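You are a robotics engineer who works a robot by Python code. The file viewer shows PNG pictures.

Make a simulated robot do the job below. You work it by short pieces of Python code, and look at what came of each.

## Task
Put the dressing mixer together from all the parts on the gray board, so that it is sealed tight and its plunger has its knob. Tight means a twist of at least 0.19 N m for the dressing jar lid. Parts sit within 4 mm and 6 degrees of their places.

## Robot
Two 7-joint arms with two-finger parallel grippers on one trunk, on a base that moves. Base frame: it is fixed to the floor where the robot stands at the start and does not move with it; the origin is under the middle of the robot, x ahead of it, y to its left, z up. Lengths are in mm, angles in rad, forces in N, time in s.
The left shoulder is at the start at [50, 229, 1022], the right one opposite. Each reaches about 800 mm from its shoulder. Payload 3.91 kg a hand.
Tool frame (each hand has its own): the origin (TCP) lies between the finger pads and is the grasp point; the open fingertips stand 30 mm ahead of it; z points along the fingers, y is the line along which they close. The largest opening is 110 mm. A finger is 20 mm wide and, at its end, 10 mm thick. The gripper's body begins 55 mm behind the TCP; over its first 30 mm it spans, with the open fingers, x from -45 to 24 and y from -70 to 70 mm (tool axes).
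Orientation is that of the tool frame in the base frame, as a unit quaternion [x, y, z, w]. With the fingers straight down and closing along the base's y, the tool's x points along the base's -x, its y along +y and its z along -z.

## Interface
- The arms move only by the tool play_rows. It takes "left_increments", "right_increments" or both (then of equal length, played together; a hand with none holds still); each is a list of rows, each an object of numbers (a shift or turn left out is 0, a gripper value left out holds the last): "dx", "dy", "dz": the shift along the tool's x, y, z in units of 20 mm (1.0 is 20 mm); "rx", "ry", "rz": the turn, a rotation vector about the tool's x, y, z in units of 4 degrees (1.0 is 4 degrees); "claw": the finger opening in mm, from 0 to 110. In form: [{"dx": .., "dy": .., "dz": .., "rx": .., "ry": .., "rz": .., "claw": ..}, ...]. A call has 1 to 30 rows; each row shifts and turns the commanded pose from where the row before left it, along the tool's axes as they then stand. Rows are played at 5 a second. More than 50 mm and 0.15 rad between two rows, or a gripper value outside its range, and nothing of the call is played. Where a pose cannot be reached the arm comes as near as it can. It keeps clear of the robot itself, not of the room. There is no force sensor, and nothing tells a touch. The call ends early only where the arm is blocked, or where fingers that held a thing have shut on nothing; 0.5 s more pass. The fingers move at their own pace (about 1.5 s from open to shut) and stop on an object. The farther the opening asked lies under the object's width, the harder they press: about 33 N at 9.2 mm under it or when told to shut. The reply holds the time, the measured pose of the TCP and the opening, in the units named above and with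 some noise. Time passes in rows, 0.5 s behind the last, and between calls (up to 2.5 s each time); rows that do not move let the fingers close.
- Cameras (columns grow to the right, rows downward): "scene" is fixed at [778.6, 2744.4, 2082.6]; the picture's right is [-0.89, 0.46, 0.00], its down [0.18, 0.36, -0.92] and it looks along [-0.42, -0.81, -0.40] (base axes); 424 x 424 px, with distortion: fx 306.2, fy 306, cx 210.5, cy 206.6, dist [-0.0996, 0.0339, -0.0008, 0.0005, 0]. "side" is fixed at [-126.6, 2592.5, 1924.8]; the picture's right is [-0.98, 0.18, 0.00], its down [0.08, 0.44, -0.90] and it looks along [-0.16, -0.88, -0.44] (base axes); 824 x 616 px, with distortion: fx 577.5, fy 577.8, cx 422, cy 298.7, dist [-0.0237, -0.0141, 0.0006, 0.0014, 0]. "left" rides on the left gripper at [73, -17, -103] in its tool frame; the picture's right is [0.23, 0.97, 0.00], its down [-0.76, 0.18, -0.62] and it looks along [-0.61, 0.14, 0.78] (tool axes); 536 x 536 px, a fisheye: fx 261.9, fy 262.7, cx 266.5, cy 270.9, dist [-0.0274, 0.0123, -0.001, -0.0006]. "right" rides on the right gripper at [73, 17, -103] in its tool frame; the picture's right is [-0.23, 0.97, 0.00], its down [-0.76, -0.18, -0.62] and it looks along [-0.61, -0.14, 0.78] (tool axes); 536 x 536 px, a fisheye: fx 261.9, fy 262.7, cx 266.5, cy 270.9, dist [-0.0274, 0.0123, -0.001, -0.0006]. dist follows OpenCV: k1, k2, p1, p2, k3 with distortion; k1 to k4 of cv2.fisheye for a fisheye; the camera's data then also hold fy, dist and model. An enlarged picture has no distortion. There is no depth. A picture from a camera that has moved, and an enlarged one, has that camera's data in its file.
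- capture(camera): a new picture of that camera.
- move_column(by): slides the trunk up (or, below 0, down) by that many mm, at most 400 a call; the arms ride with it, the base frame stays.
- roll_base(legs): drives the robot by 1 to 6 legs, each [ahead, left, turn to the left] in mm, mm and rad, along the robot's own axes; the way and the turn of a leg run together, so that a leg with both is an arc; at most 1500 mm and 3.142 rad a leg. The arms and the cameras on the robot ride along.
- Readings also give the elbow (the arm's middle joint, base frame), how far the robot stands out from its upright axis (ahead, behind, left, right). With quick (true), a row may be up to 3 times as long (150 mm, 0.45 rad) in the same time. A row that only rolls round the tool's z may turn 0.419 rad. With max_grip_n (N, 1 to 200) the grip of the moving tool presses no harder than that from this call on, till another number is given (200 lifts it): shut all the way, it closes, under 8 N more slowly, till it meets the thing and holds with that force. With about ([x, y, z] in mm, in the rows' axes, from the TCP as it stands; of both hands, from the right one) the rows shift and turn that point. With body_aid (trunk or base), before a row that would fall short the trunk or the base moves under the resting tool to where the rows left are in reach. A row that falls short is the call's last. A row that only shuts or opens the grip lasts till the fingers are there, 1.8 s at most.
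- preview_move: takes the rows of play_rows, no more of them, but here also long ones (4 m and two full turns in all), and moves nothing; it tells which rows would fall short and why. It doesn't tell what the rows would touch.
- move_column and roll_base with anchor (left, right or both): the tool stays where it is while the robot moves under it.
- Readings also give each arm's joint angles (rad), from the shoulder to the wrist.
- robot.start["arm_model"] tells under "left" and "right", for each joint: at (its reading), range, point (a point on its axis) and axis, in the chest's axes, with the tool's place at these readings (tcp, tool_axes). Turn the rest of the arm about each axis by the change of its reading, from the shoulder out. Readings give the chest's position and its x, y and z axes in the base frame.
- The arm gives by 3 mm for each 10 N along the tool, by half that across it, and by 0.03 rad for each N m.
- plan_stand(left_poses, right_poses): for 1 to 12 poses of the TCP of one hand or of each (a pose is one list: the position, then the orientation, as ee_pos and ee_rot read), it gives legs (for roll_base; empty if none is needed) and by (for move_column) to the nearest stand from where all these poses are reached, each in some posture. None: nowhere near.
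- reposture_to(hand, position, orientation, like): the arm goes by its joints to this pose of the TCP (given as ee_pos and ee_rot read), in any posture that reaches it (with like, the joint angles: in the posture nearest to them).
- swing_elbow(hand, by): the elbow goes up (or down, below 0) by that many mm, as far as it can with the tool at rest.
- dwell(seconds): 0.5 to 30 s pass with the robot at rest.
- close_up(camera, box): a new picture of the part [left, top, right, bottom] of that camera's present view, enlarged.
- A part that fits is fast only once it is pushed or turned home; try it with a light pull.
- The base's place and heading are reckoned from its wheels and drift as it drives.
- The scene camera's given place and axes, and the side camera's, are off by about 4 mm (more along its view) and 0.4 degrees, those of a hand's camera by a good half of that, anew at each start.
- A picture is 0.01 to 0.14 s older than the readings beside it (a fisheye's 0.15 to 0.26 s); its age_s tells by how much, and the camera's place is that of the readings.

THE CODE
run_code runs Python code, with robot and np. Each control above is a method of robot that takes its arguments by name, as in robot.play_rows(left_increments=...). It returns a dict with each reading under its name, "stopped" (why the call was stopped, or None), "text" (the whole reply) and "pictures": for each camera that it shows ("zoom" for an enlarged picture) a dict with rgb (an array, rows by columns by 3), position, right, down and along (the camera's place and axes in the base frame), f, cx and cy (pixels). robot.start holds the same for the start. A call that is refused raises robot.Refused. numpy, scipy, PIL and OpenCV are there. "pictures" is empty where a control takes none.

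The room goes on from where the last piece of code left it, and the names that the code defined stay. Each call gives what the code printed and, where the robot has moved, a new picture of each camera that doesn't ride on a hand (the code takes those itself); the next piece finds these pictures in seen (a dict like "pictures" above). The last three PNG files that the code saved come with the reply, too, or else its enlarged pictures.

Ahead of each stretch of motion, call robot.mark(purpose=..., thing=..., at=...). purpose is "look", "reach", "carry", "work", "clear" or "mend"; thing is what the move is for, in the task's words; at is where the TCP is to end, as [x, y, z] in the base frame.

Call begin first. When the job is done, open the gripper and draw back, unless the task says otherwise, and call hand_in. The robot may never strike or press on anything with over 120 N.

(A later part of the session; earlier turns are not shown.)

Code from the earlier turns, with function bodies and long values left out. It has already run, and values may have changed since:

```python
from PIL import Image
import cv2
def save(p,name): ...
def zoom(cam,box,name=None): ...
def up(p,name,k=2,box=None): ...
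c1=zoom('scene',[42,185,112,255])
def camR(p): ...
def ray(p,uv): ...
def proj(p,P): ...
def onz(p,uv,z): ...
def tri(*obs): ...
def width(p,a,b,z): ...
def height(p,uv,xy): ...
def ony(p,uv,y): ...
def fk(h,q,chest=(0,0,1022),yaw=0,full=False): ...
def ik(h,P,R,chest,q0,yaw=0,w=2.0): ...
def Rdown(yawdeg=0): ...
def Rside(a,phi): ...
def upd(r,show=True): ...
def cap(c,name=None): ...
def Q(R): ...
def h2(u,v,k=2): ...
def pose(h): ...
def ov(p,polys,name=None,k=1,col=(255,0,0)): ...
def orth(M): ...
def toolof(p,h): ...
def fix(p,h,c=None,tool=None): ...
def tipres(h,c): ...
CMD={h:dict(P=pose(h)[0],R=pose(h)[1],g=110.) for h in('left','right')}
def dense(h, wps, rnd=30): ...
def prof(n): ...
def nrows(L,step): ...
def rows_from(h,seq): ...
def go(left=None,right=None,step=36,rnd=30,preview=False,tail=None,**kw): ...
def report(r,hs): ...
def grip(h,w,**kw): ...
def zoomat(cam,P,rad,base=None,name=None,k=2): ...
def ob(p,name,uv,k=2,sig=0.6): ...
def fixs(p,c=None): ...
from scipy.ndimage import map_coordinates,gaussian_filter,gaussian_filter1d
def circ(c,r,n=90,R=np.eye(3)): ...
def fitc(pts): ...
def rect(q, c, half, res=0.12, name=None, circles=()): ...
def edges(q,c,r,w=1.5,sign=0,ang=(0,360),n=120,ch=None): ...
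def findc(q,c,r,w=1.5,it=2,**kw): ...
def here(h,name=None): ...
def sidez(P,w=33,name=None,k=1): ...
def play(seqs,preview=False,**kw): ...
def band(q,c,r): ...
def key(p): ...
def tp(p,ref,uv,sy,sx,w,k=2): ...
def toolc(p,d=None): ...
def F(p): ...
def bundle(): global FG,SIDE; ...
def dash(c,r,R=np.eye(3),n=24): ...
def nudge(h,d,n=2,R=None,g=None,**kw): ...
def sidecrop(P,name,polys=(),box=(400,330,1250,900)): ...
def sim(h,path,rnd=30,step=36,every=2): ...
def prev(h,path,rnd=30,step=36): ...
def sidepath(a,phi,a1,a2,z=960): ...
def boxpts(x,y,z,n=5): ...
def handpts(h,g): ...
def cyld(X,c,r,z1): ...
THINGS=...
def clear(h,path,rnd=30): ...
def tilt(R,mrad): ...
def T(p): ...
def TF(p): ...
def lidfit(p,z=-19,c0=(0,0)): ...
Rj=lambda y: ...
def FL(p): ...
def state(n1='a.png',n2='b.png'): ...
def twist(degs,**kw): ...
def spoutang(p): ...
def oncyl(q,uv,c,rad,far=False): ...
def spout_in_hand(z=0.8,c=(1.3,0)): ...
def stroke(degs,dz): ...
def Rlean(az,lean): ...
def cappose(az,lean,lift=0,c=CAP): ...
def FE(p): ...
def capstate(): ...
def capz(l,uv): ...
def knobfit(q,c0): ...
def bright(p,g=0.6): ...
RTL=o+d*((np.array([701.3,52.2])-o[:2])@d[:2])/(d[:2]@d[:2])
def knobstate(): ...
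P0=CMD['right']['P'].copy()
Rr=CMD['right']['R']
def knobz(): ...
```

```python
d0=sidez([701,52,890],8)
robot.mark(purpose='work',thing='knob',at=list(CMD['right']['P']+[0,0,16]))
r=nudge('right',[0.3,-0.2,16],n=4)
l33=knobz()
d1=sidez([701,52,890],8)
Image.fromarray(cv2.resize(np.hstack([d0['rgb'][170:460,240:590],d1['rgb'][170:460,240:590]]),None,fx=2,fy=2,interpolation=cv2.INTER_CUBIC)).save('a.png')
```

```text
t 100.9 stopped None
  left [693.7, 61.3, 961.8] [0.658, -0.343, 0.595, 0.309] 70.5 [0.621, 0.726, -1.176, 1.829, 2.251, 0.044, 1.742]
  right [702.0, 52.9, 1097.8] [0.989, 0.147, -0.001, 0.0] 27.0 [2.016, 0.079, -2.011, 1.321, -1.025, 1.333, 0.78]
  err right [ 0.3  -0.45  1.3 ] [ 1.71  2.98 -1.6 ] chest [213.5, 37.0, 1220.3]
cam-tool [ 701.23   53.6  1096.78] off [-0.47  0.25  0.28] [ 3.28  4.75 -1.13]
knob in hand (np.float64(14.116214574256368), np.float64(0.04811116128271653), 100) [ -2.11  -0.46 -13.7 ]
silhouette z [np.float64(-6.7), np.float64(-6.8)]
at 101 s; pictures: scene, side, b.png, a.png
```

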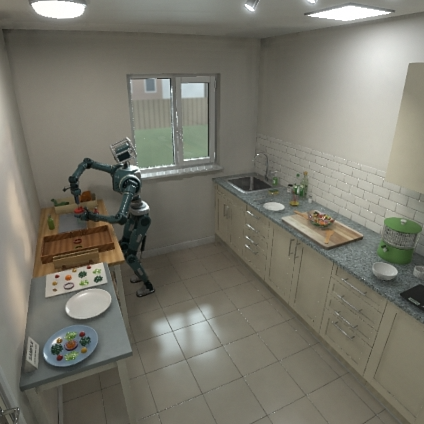

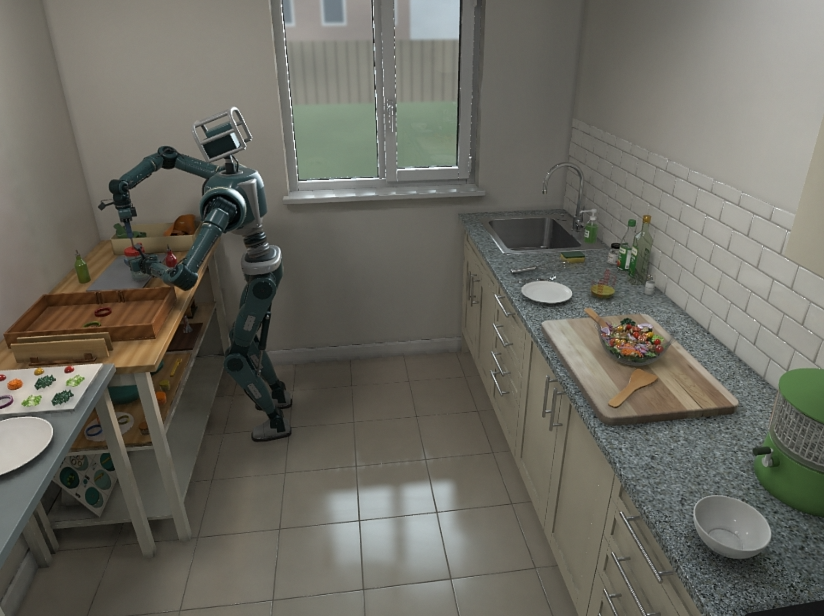

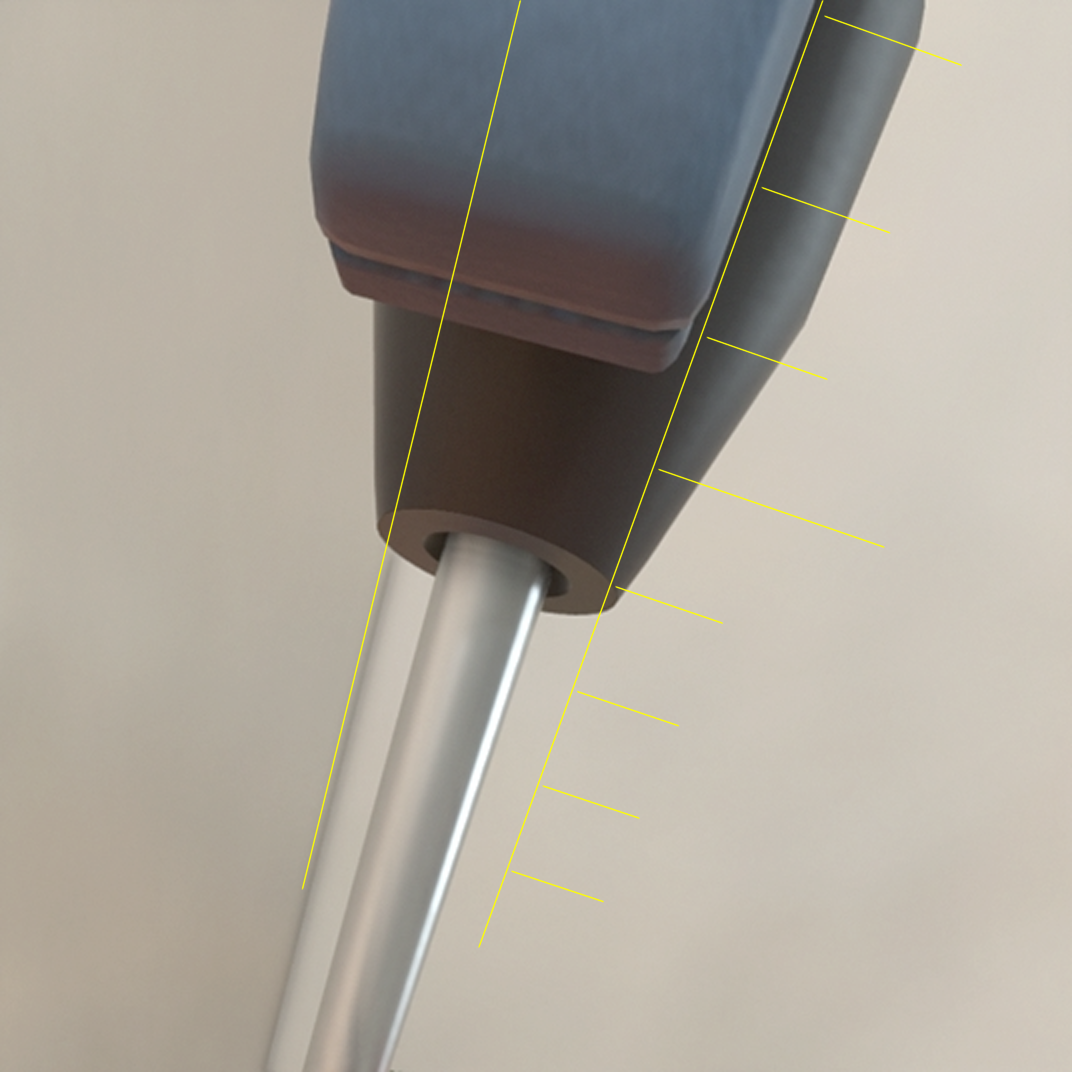

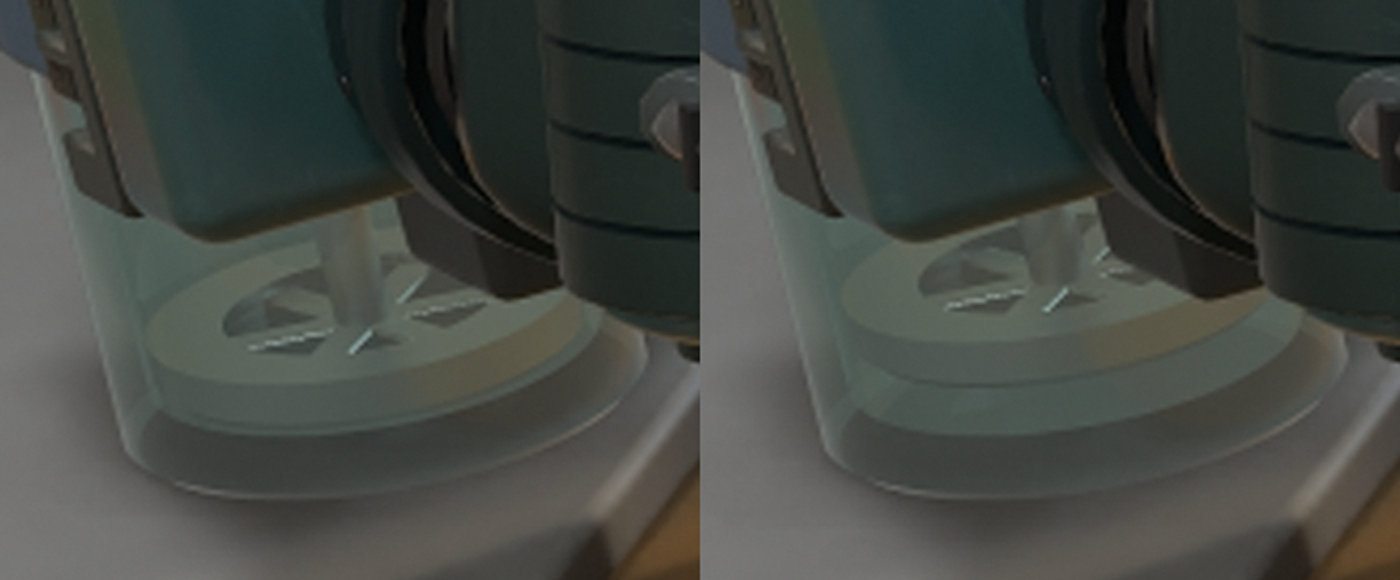

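```python
robot.mark(purpose='work',thing='plunger',at=list(CMD['right']['P']+[0,0,-7.3]))
r=nudge('right',[0,0,-7.3],n=3)
l34=knobz()
PR=CMD['right']['P'];RR=CMD['right']['R'];PL=CMD['left']['P'];RL=CMD['left']['R']
CMD['right']['g']=60.;CMD['left']['g']=100.
pr=[(PR+[0,0,55],None,70),((640,-110,1200),None,100)]
pl=[(PL-RL[:,2]*75+[0,0,5],None,100),(PL-RL[:,2]*135+[0,0,85],None,100)]
THINGS['knob']=((701.3,52.2),14,1077)
clear('right',pr,rnd=25); clear('left',pl,rnd=25)
A={'right':dense('right',pr,25),'left':dense('left',pl,25)}
CMD['right']['g']=0.;CMD['left']['g']=0.
n=max(nrows(L,28) for at,L in A.values())
seqs={h:[(CMD[h]['P'],CMD[h]['R'],60. if h=='right' else 100.)]+[at(min(s,1)*L) for s in prof(n)] for h,(at,L) in A.items()}
play(seqs,preview=True)
```

```text
t 101.8 stopped None
  left [693.7, 61.3, 961.8] [0.658, -0.343, 0.594, 0.309] 70.5 [0.621, 0.724, -1.176, 1.827, 2.25, 0.042, 1.742]
  right [702.3, 51.1, 1091.1] [0.989, 0.147, -0.001, 0.0] 27.0 [2.005, 0.077, -2.016, 1.325, -1.033, 1.321, 0.784]
  err right [ 0.6  -2.25  1.9 ] [ 1.71  2.98 -1.6 ] chest [213.5, 36.9, 1220.4]
cam-tool [ 701.89   53.02 1088.69] off [ 0.19 -0.33 -0.51] [ 2.    2.23 -0.6 ]
knob in hand (np.float64(14.112138370266095), np.float64(0.04389709351589133), 100) [ -2.1   -0.46 -13.7 ]
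silhouette z [np.float64(-11.95), np.float64(-12.0)]
{'jar': 58, 'rod': 25, 'red': 133, 'redtop': 128, 'green': 219, 'greentop': 218, 'lid': 51, 'spout': 38, 'knob': 15} zmin 1059 other hand 48
{'jar': 13, 'rod': 45, 'red': 28, 'redtop': 45, 'green': 171, 'greentop': 188, 'lid': 8, 'spout': 14, 'knob': 35} zmin 922 other hand 63
[12, 12] every row is in reach
at 102 s; pictures: scene, side, b.png
```

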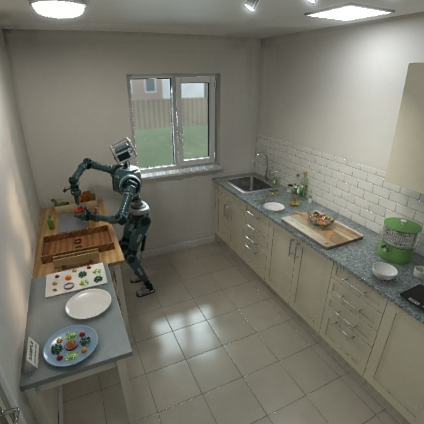

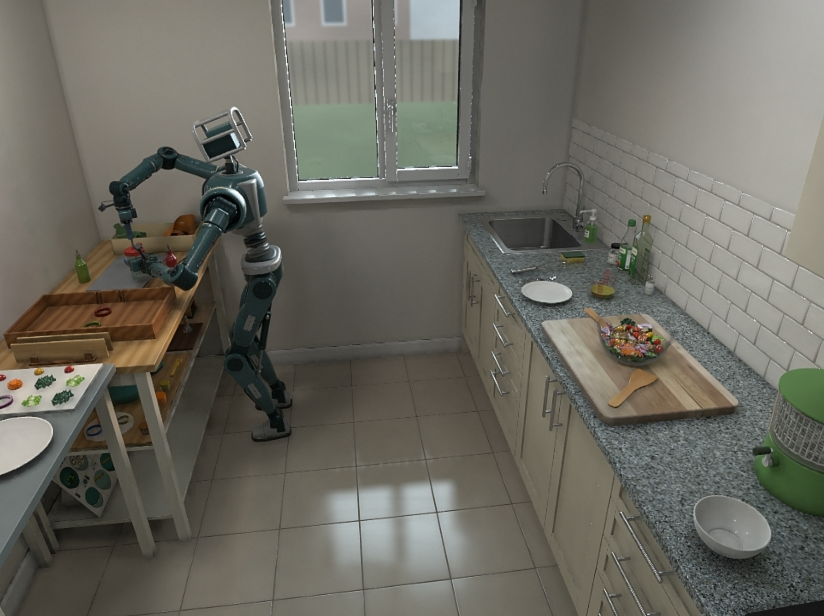

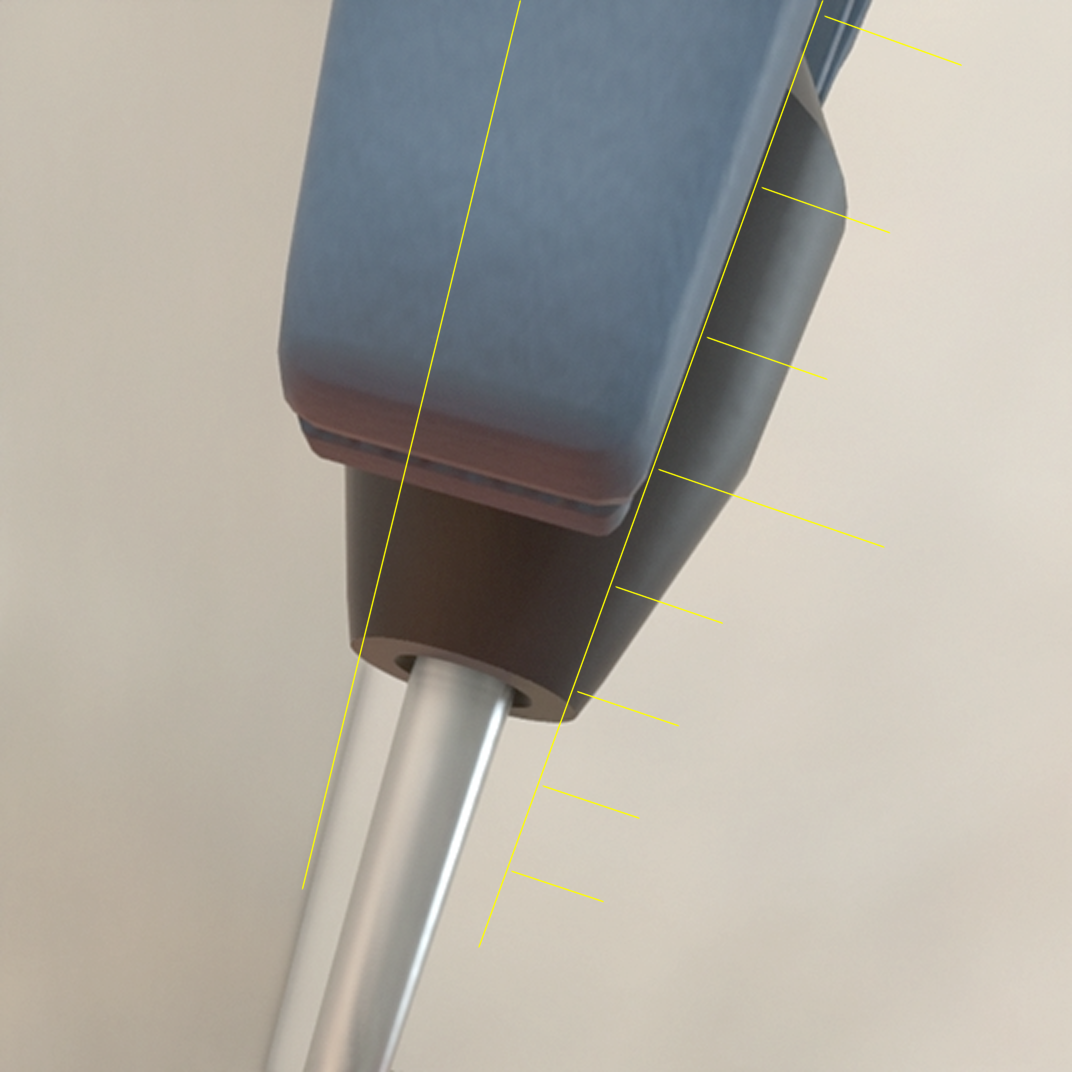

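```python
robot.mark(purpose='clear',thing='dressing mixer',at=[640,-110,1200])
r=play(seqs)
sF=zoom('side',[60,210,220,330],'a.png')
Lf=here('left'); lf=zoomat('left',[[701,52,1065],[701,52,885]],42,Lf,'b.png')
cF=zoom('scene',[42,185,112,255]); Image.fromarray(cv2.resize(np.hstack([c1['rgb'],cF['rgb']]),None,fx=1.6,fy=1.6,interpolation=cv2.INTER_CUBIC)).save('c.png')
```

```text
t 105.1 stopped None
  left [616.0, 171.4, 1060.0] [0.658, -0.342, 0.595, 0.309] 99.8 [0.347, 1.241, -0.794, 2.292, 2.342, -0.03, 1.852]
  right [641.4, -111.8, 1200.6] [0.989, 0.147, 0.001, 0.003] 99.7 [2.314, 0.606, -1.991, 1.754, -0.986, 1.522, 0.705]
  err right [ 1.4 -1.8  0.6] [-3.64 -1.87 -1.6 ] chest [214.2, 37.1, 1222.1]
  err left [-0.35  0.04 -0.37] [-3.14 -2.61  1.58] chest [214.2, 37.1, 1222.1]
cam-tool [ 615.47  171.13 1059.1 ] off [-0.88 -0.22 -1.27] [ 0.66 -1.39 -0.09]
at 105 s; pictures: scene, side, a.png, b.png, c.png
```

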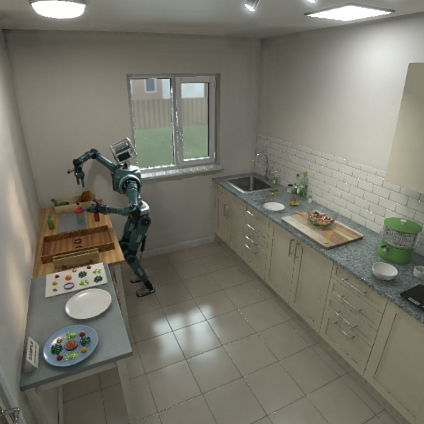

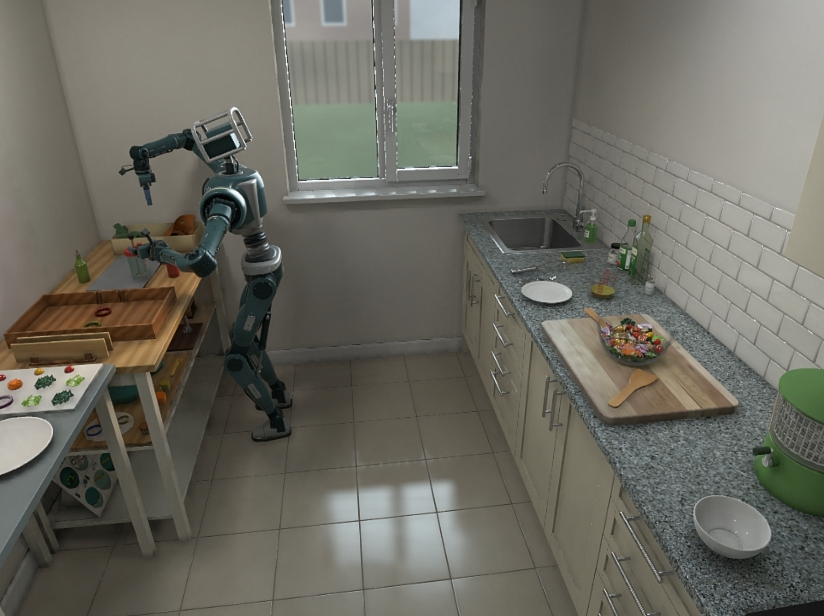

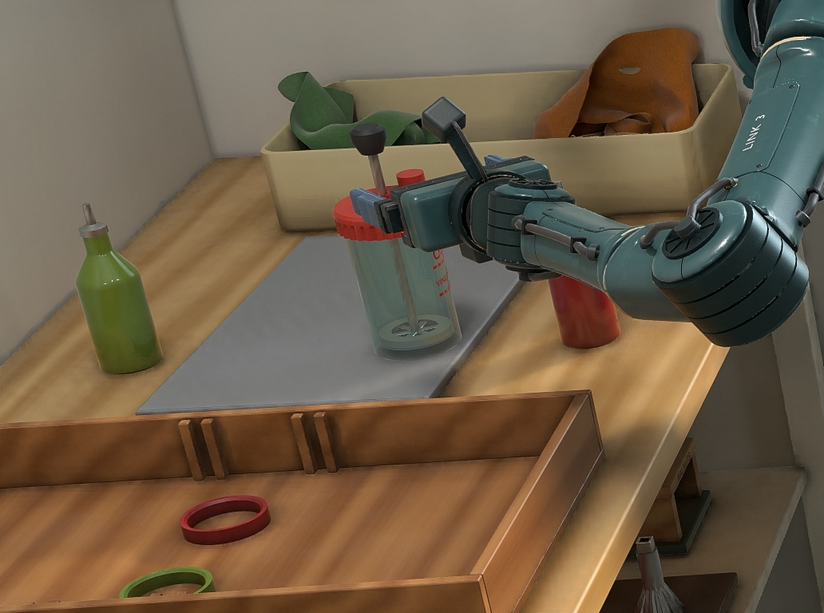

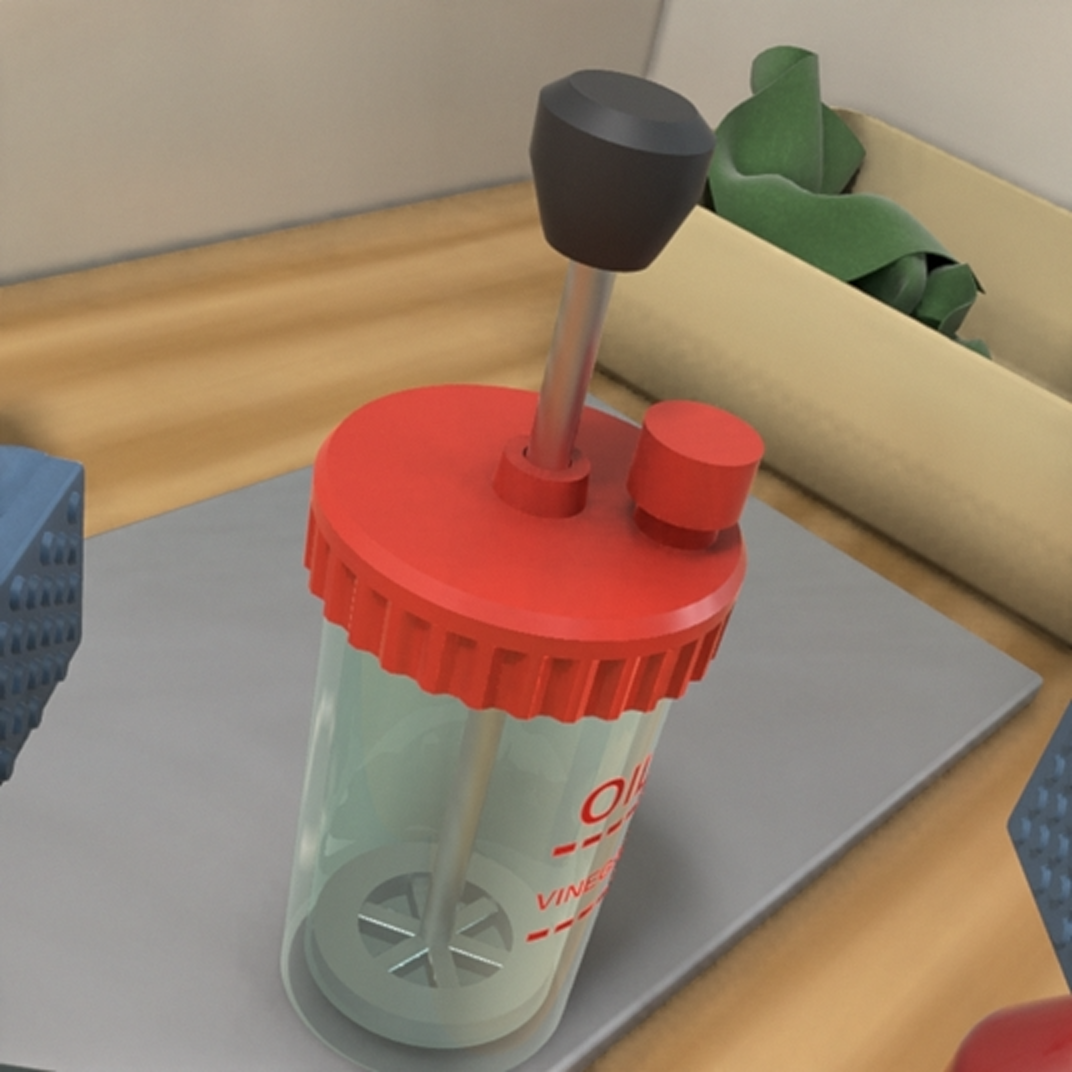

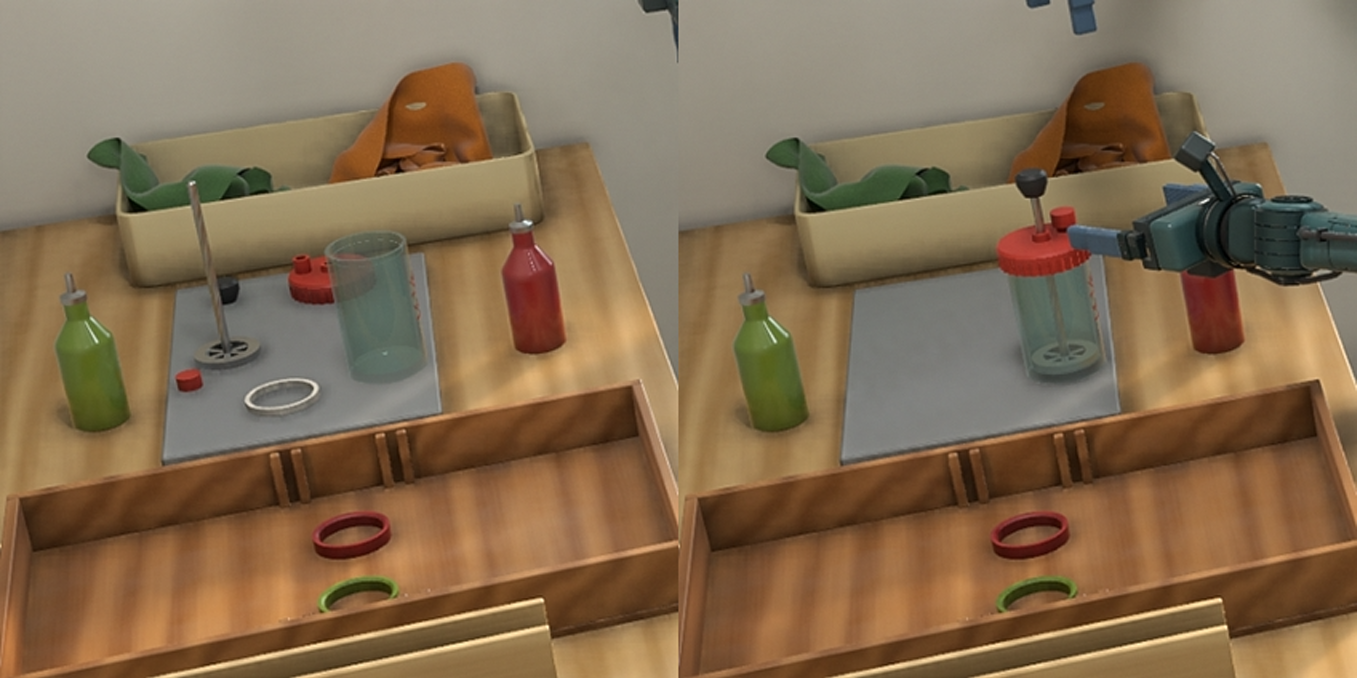

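Request:
hand_in()

```text
Handed in.
```

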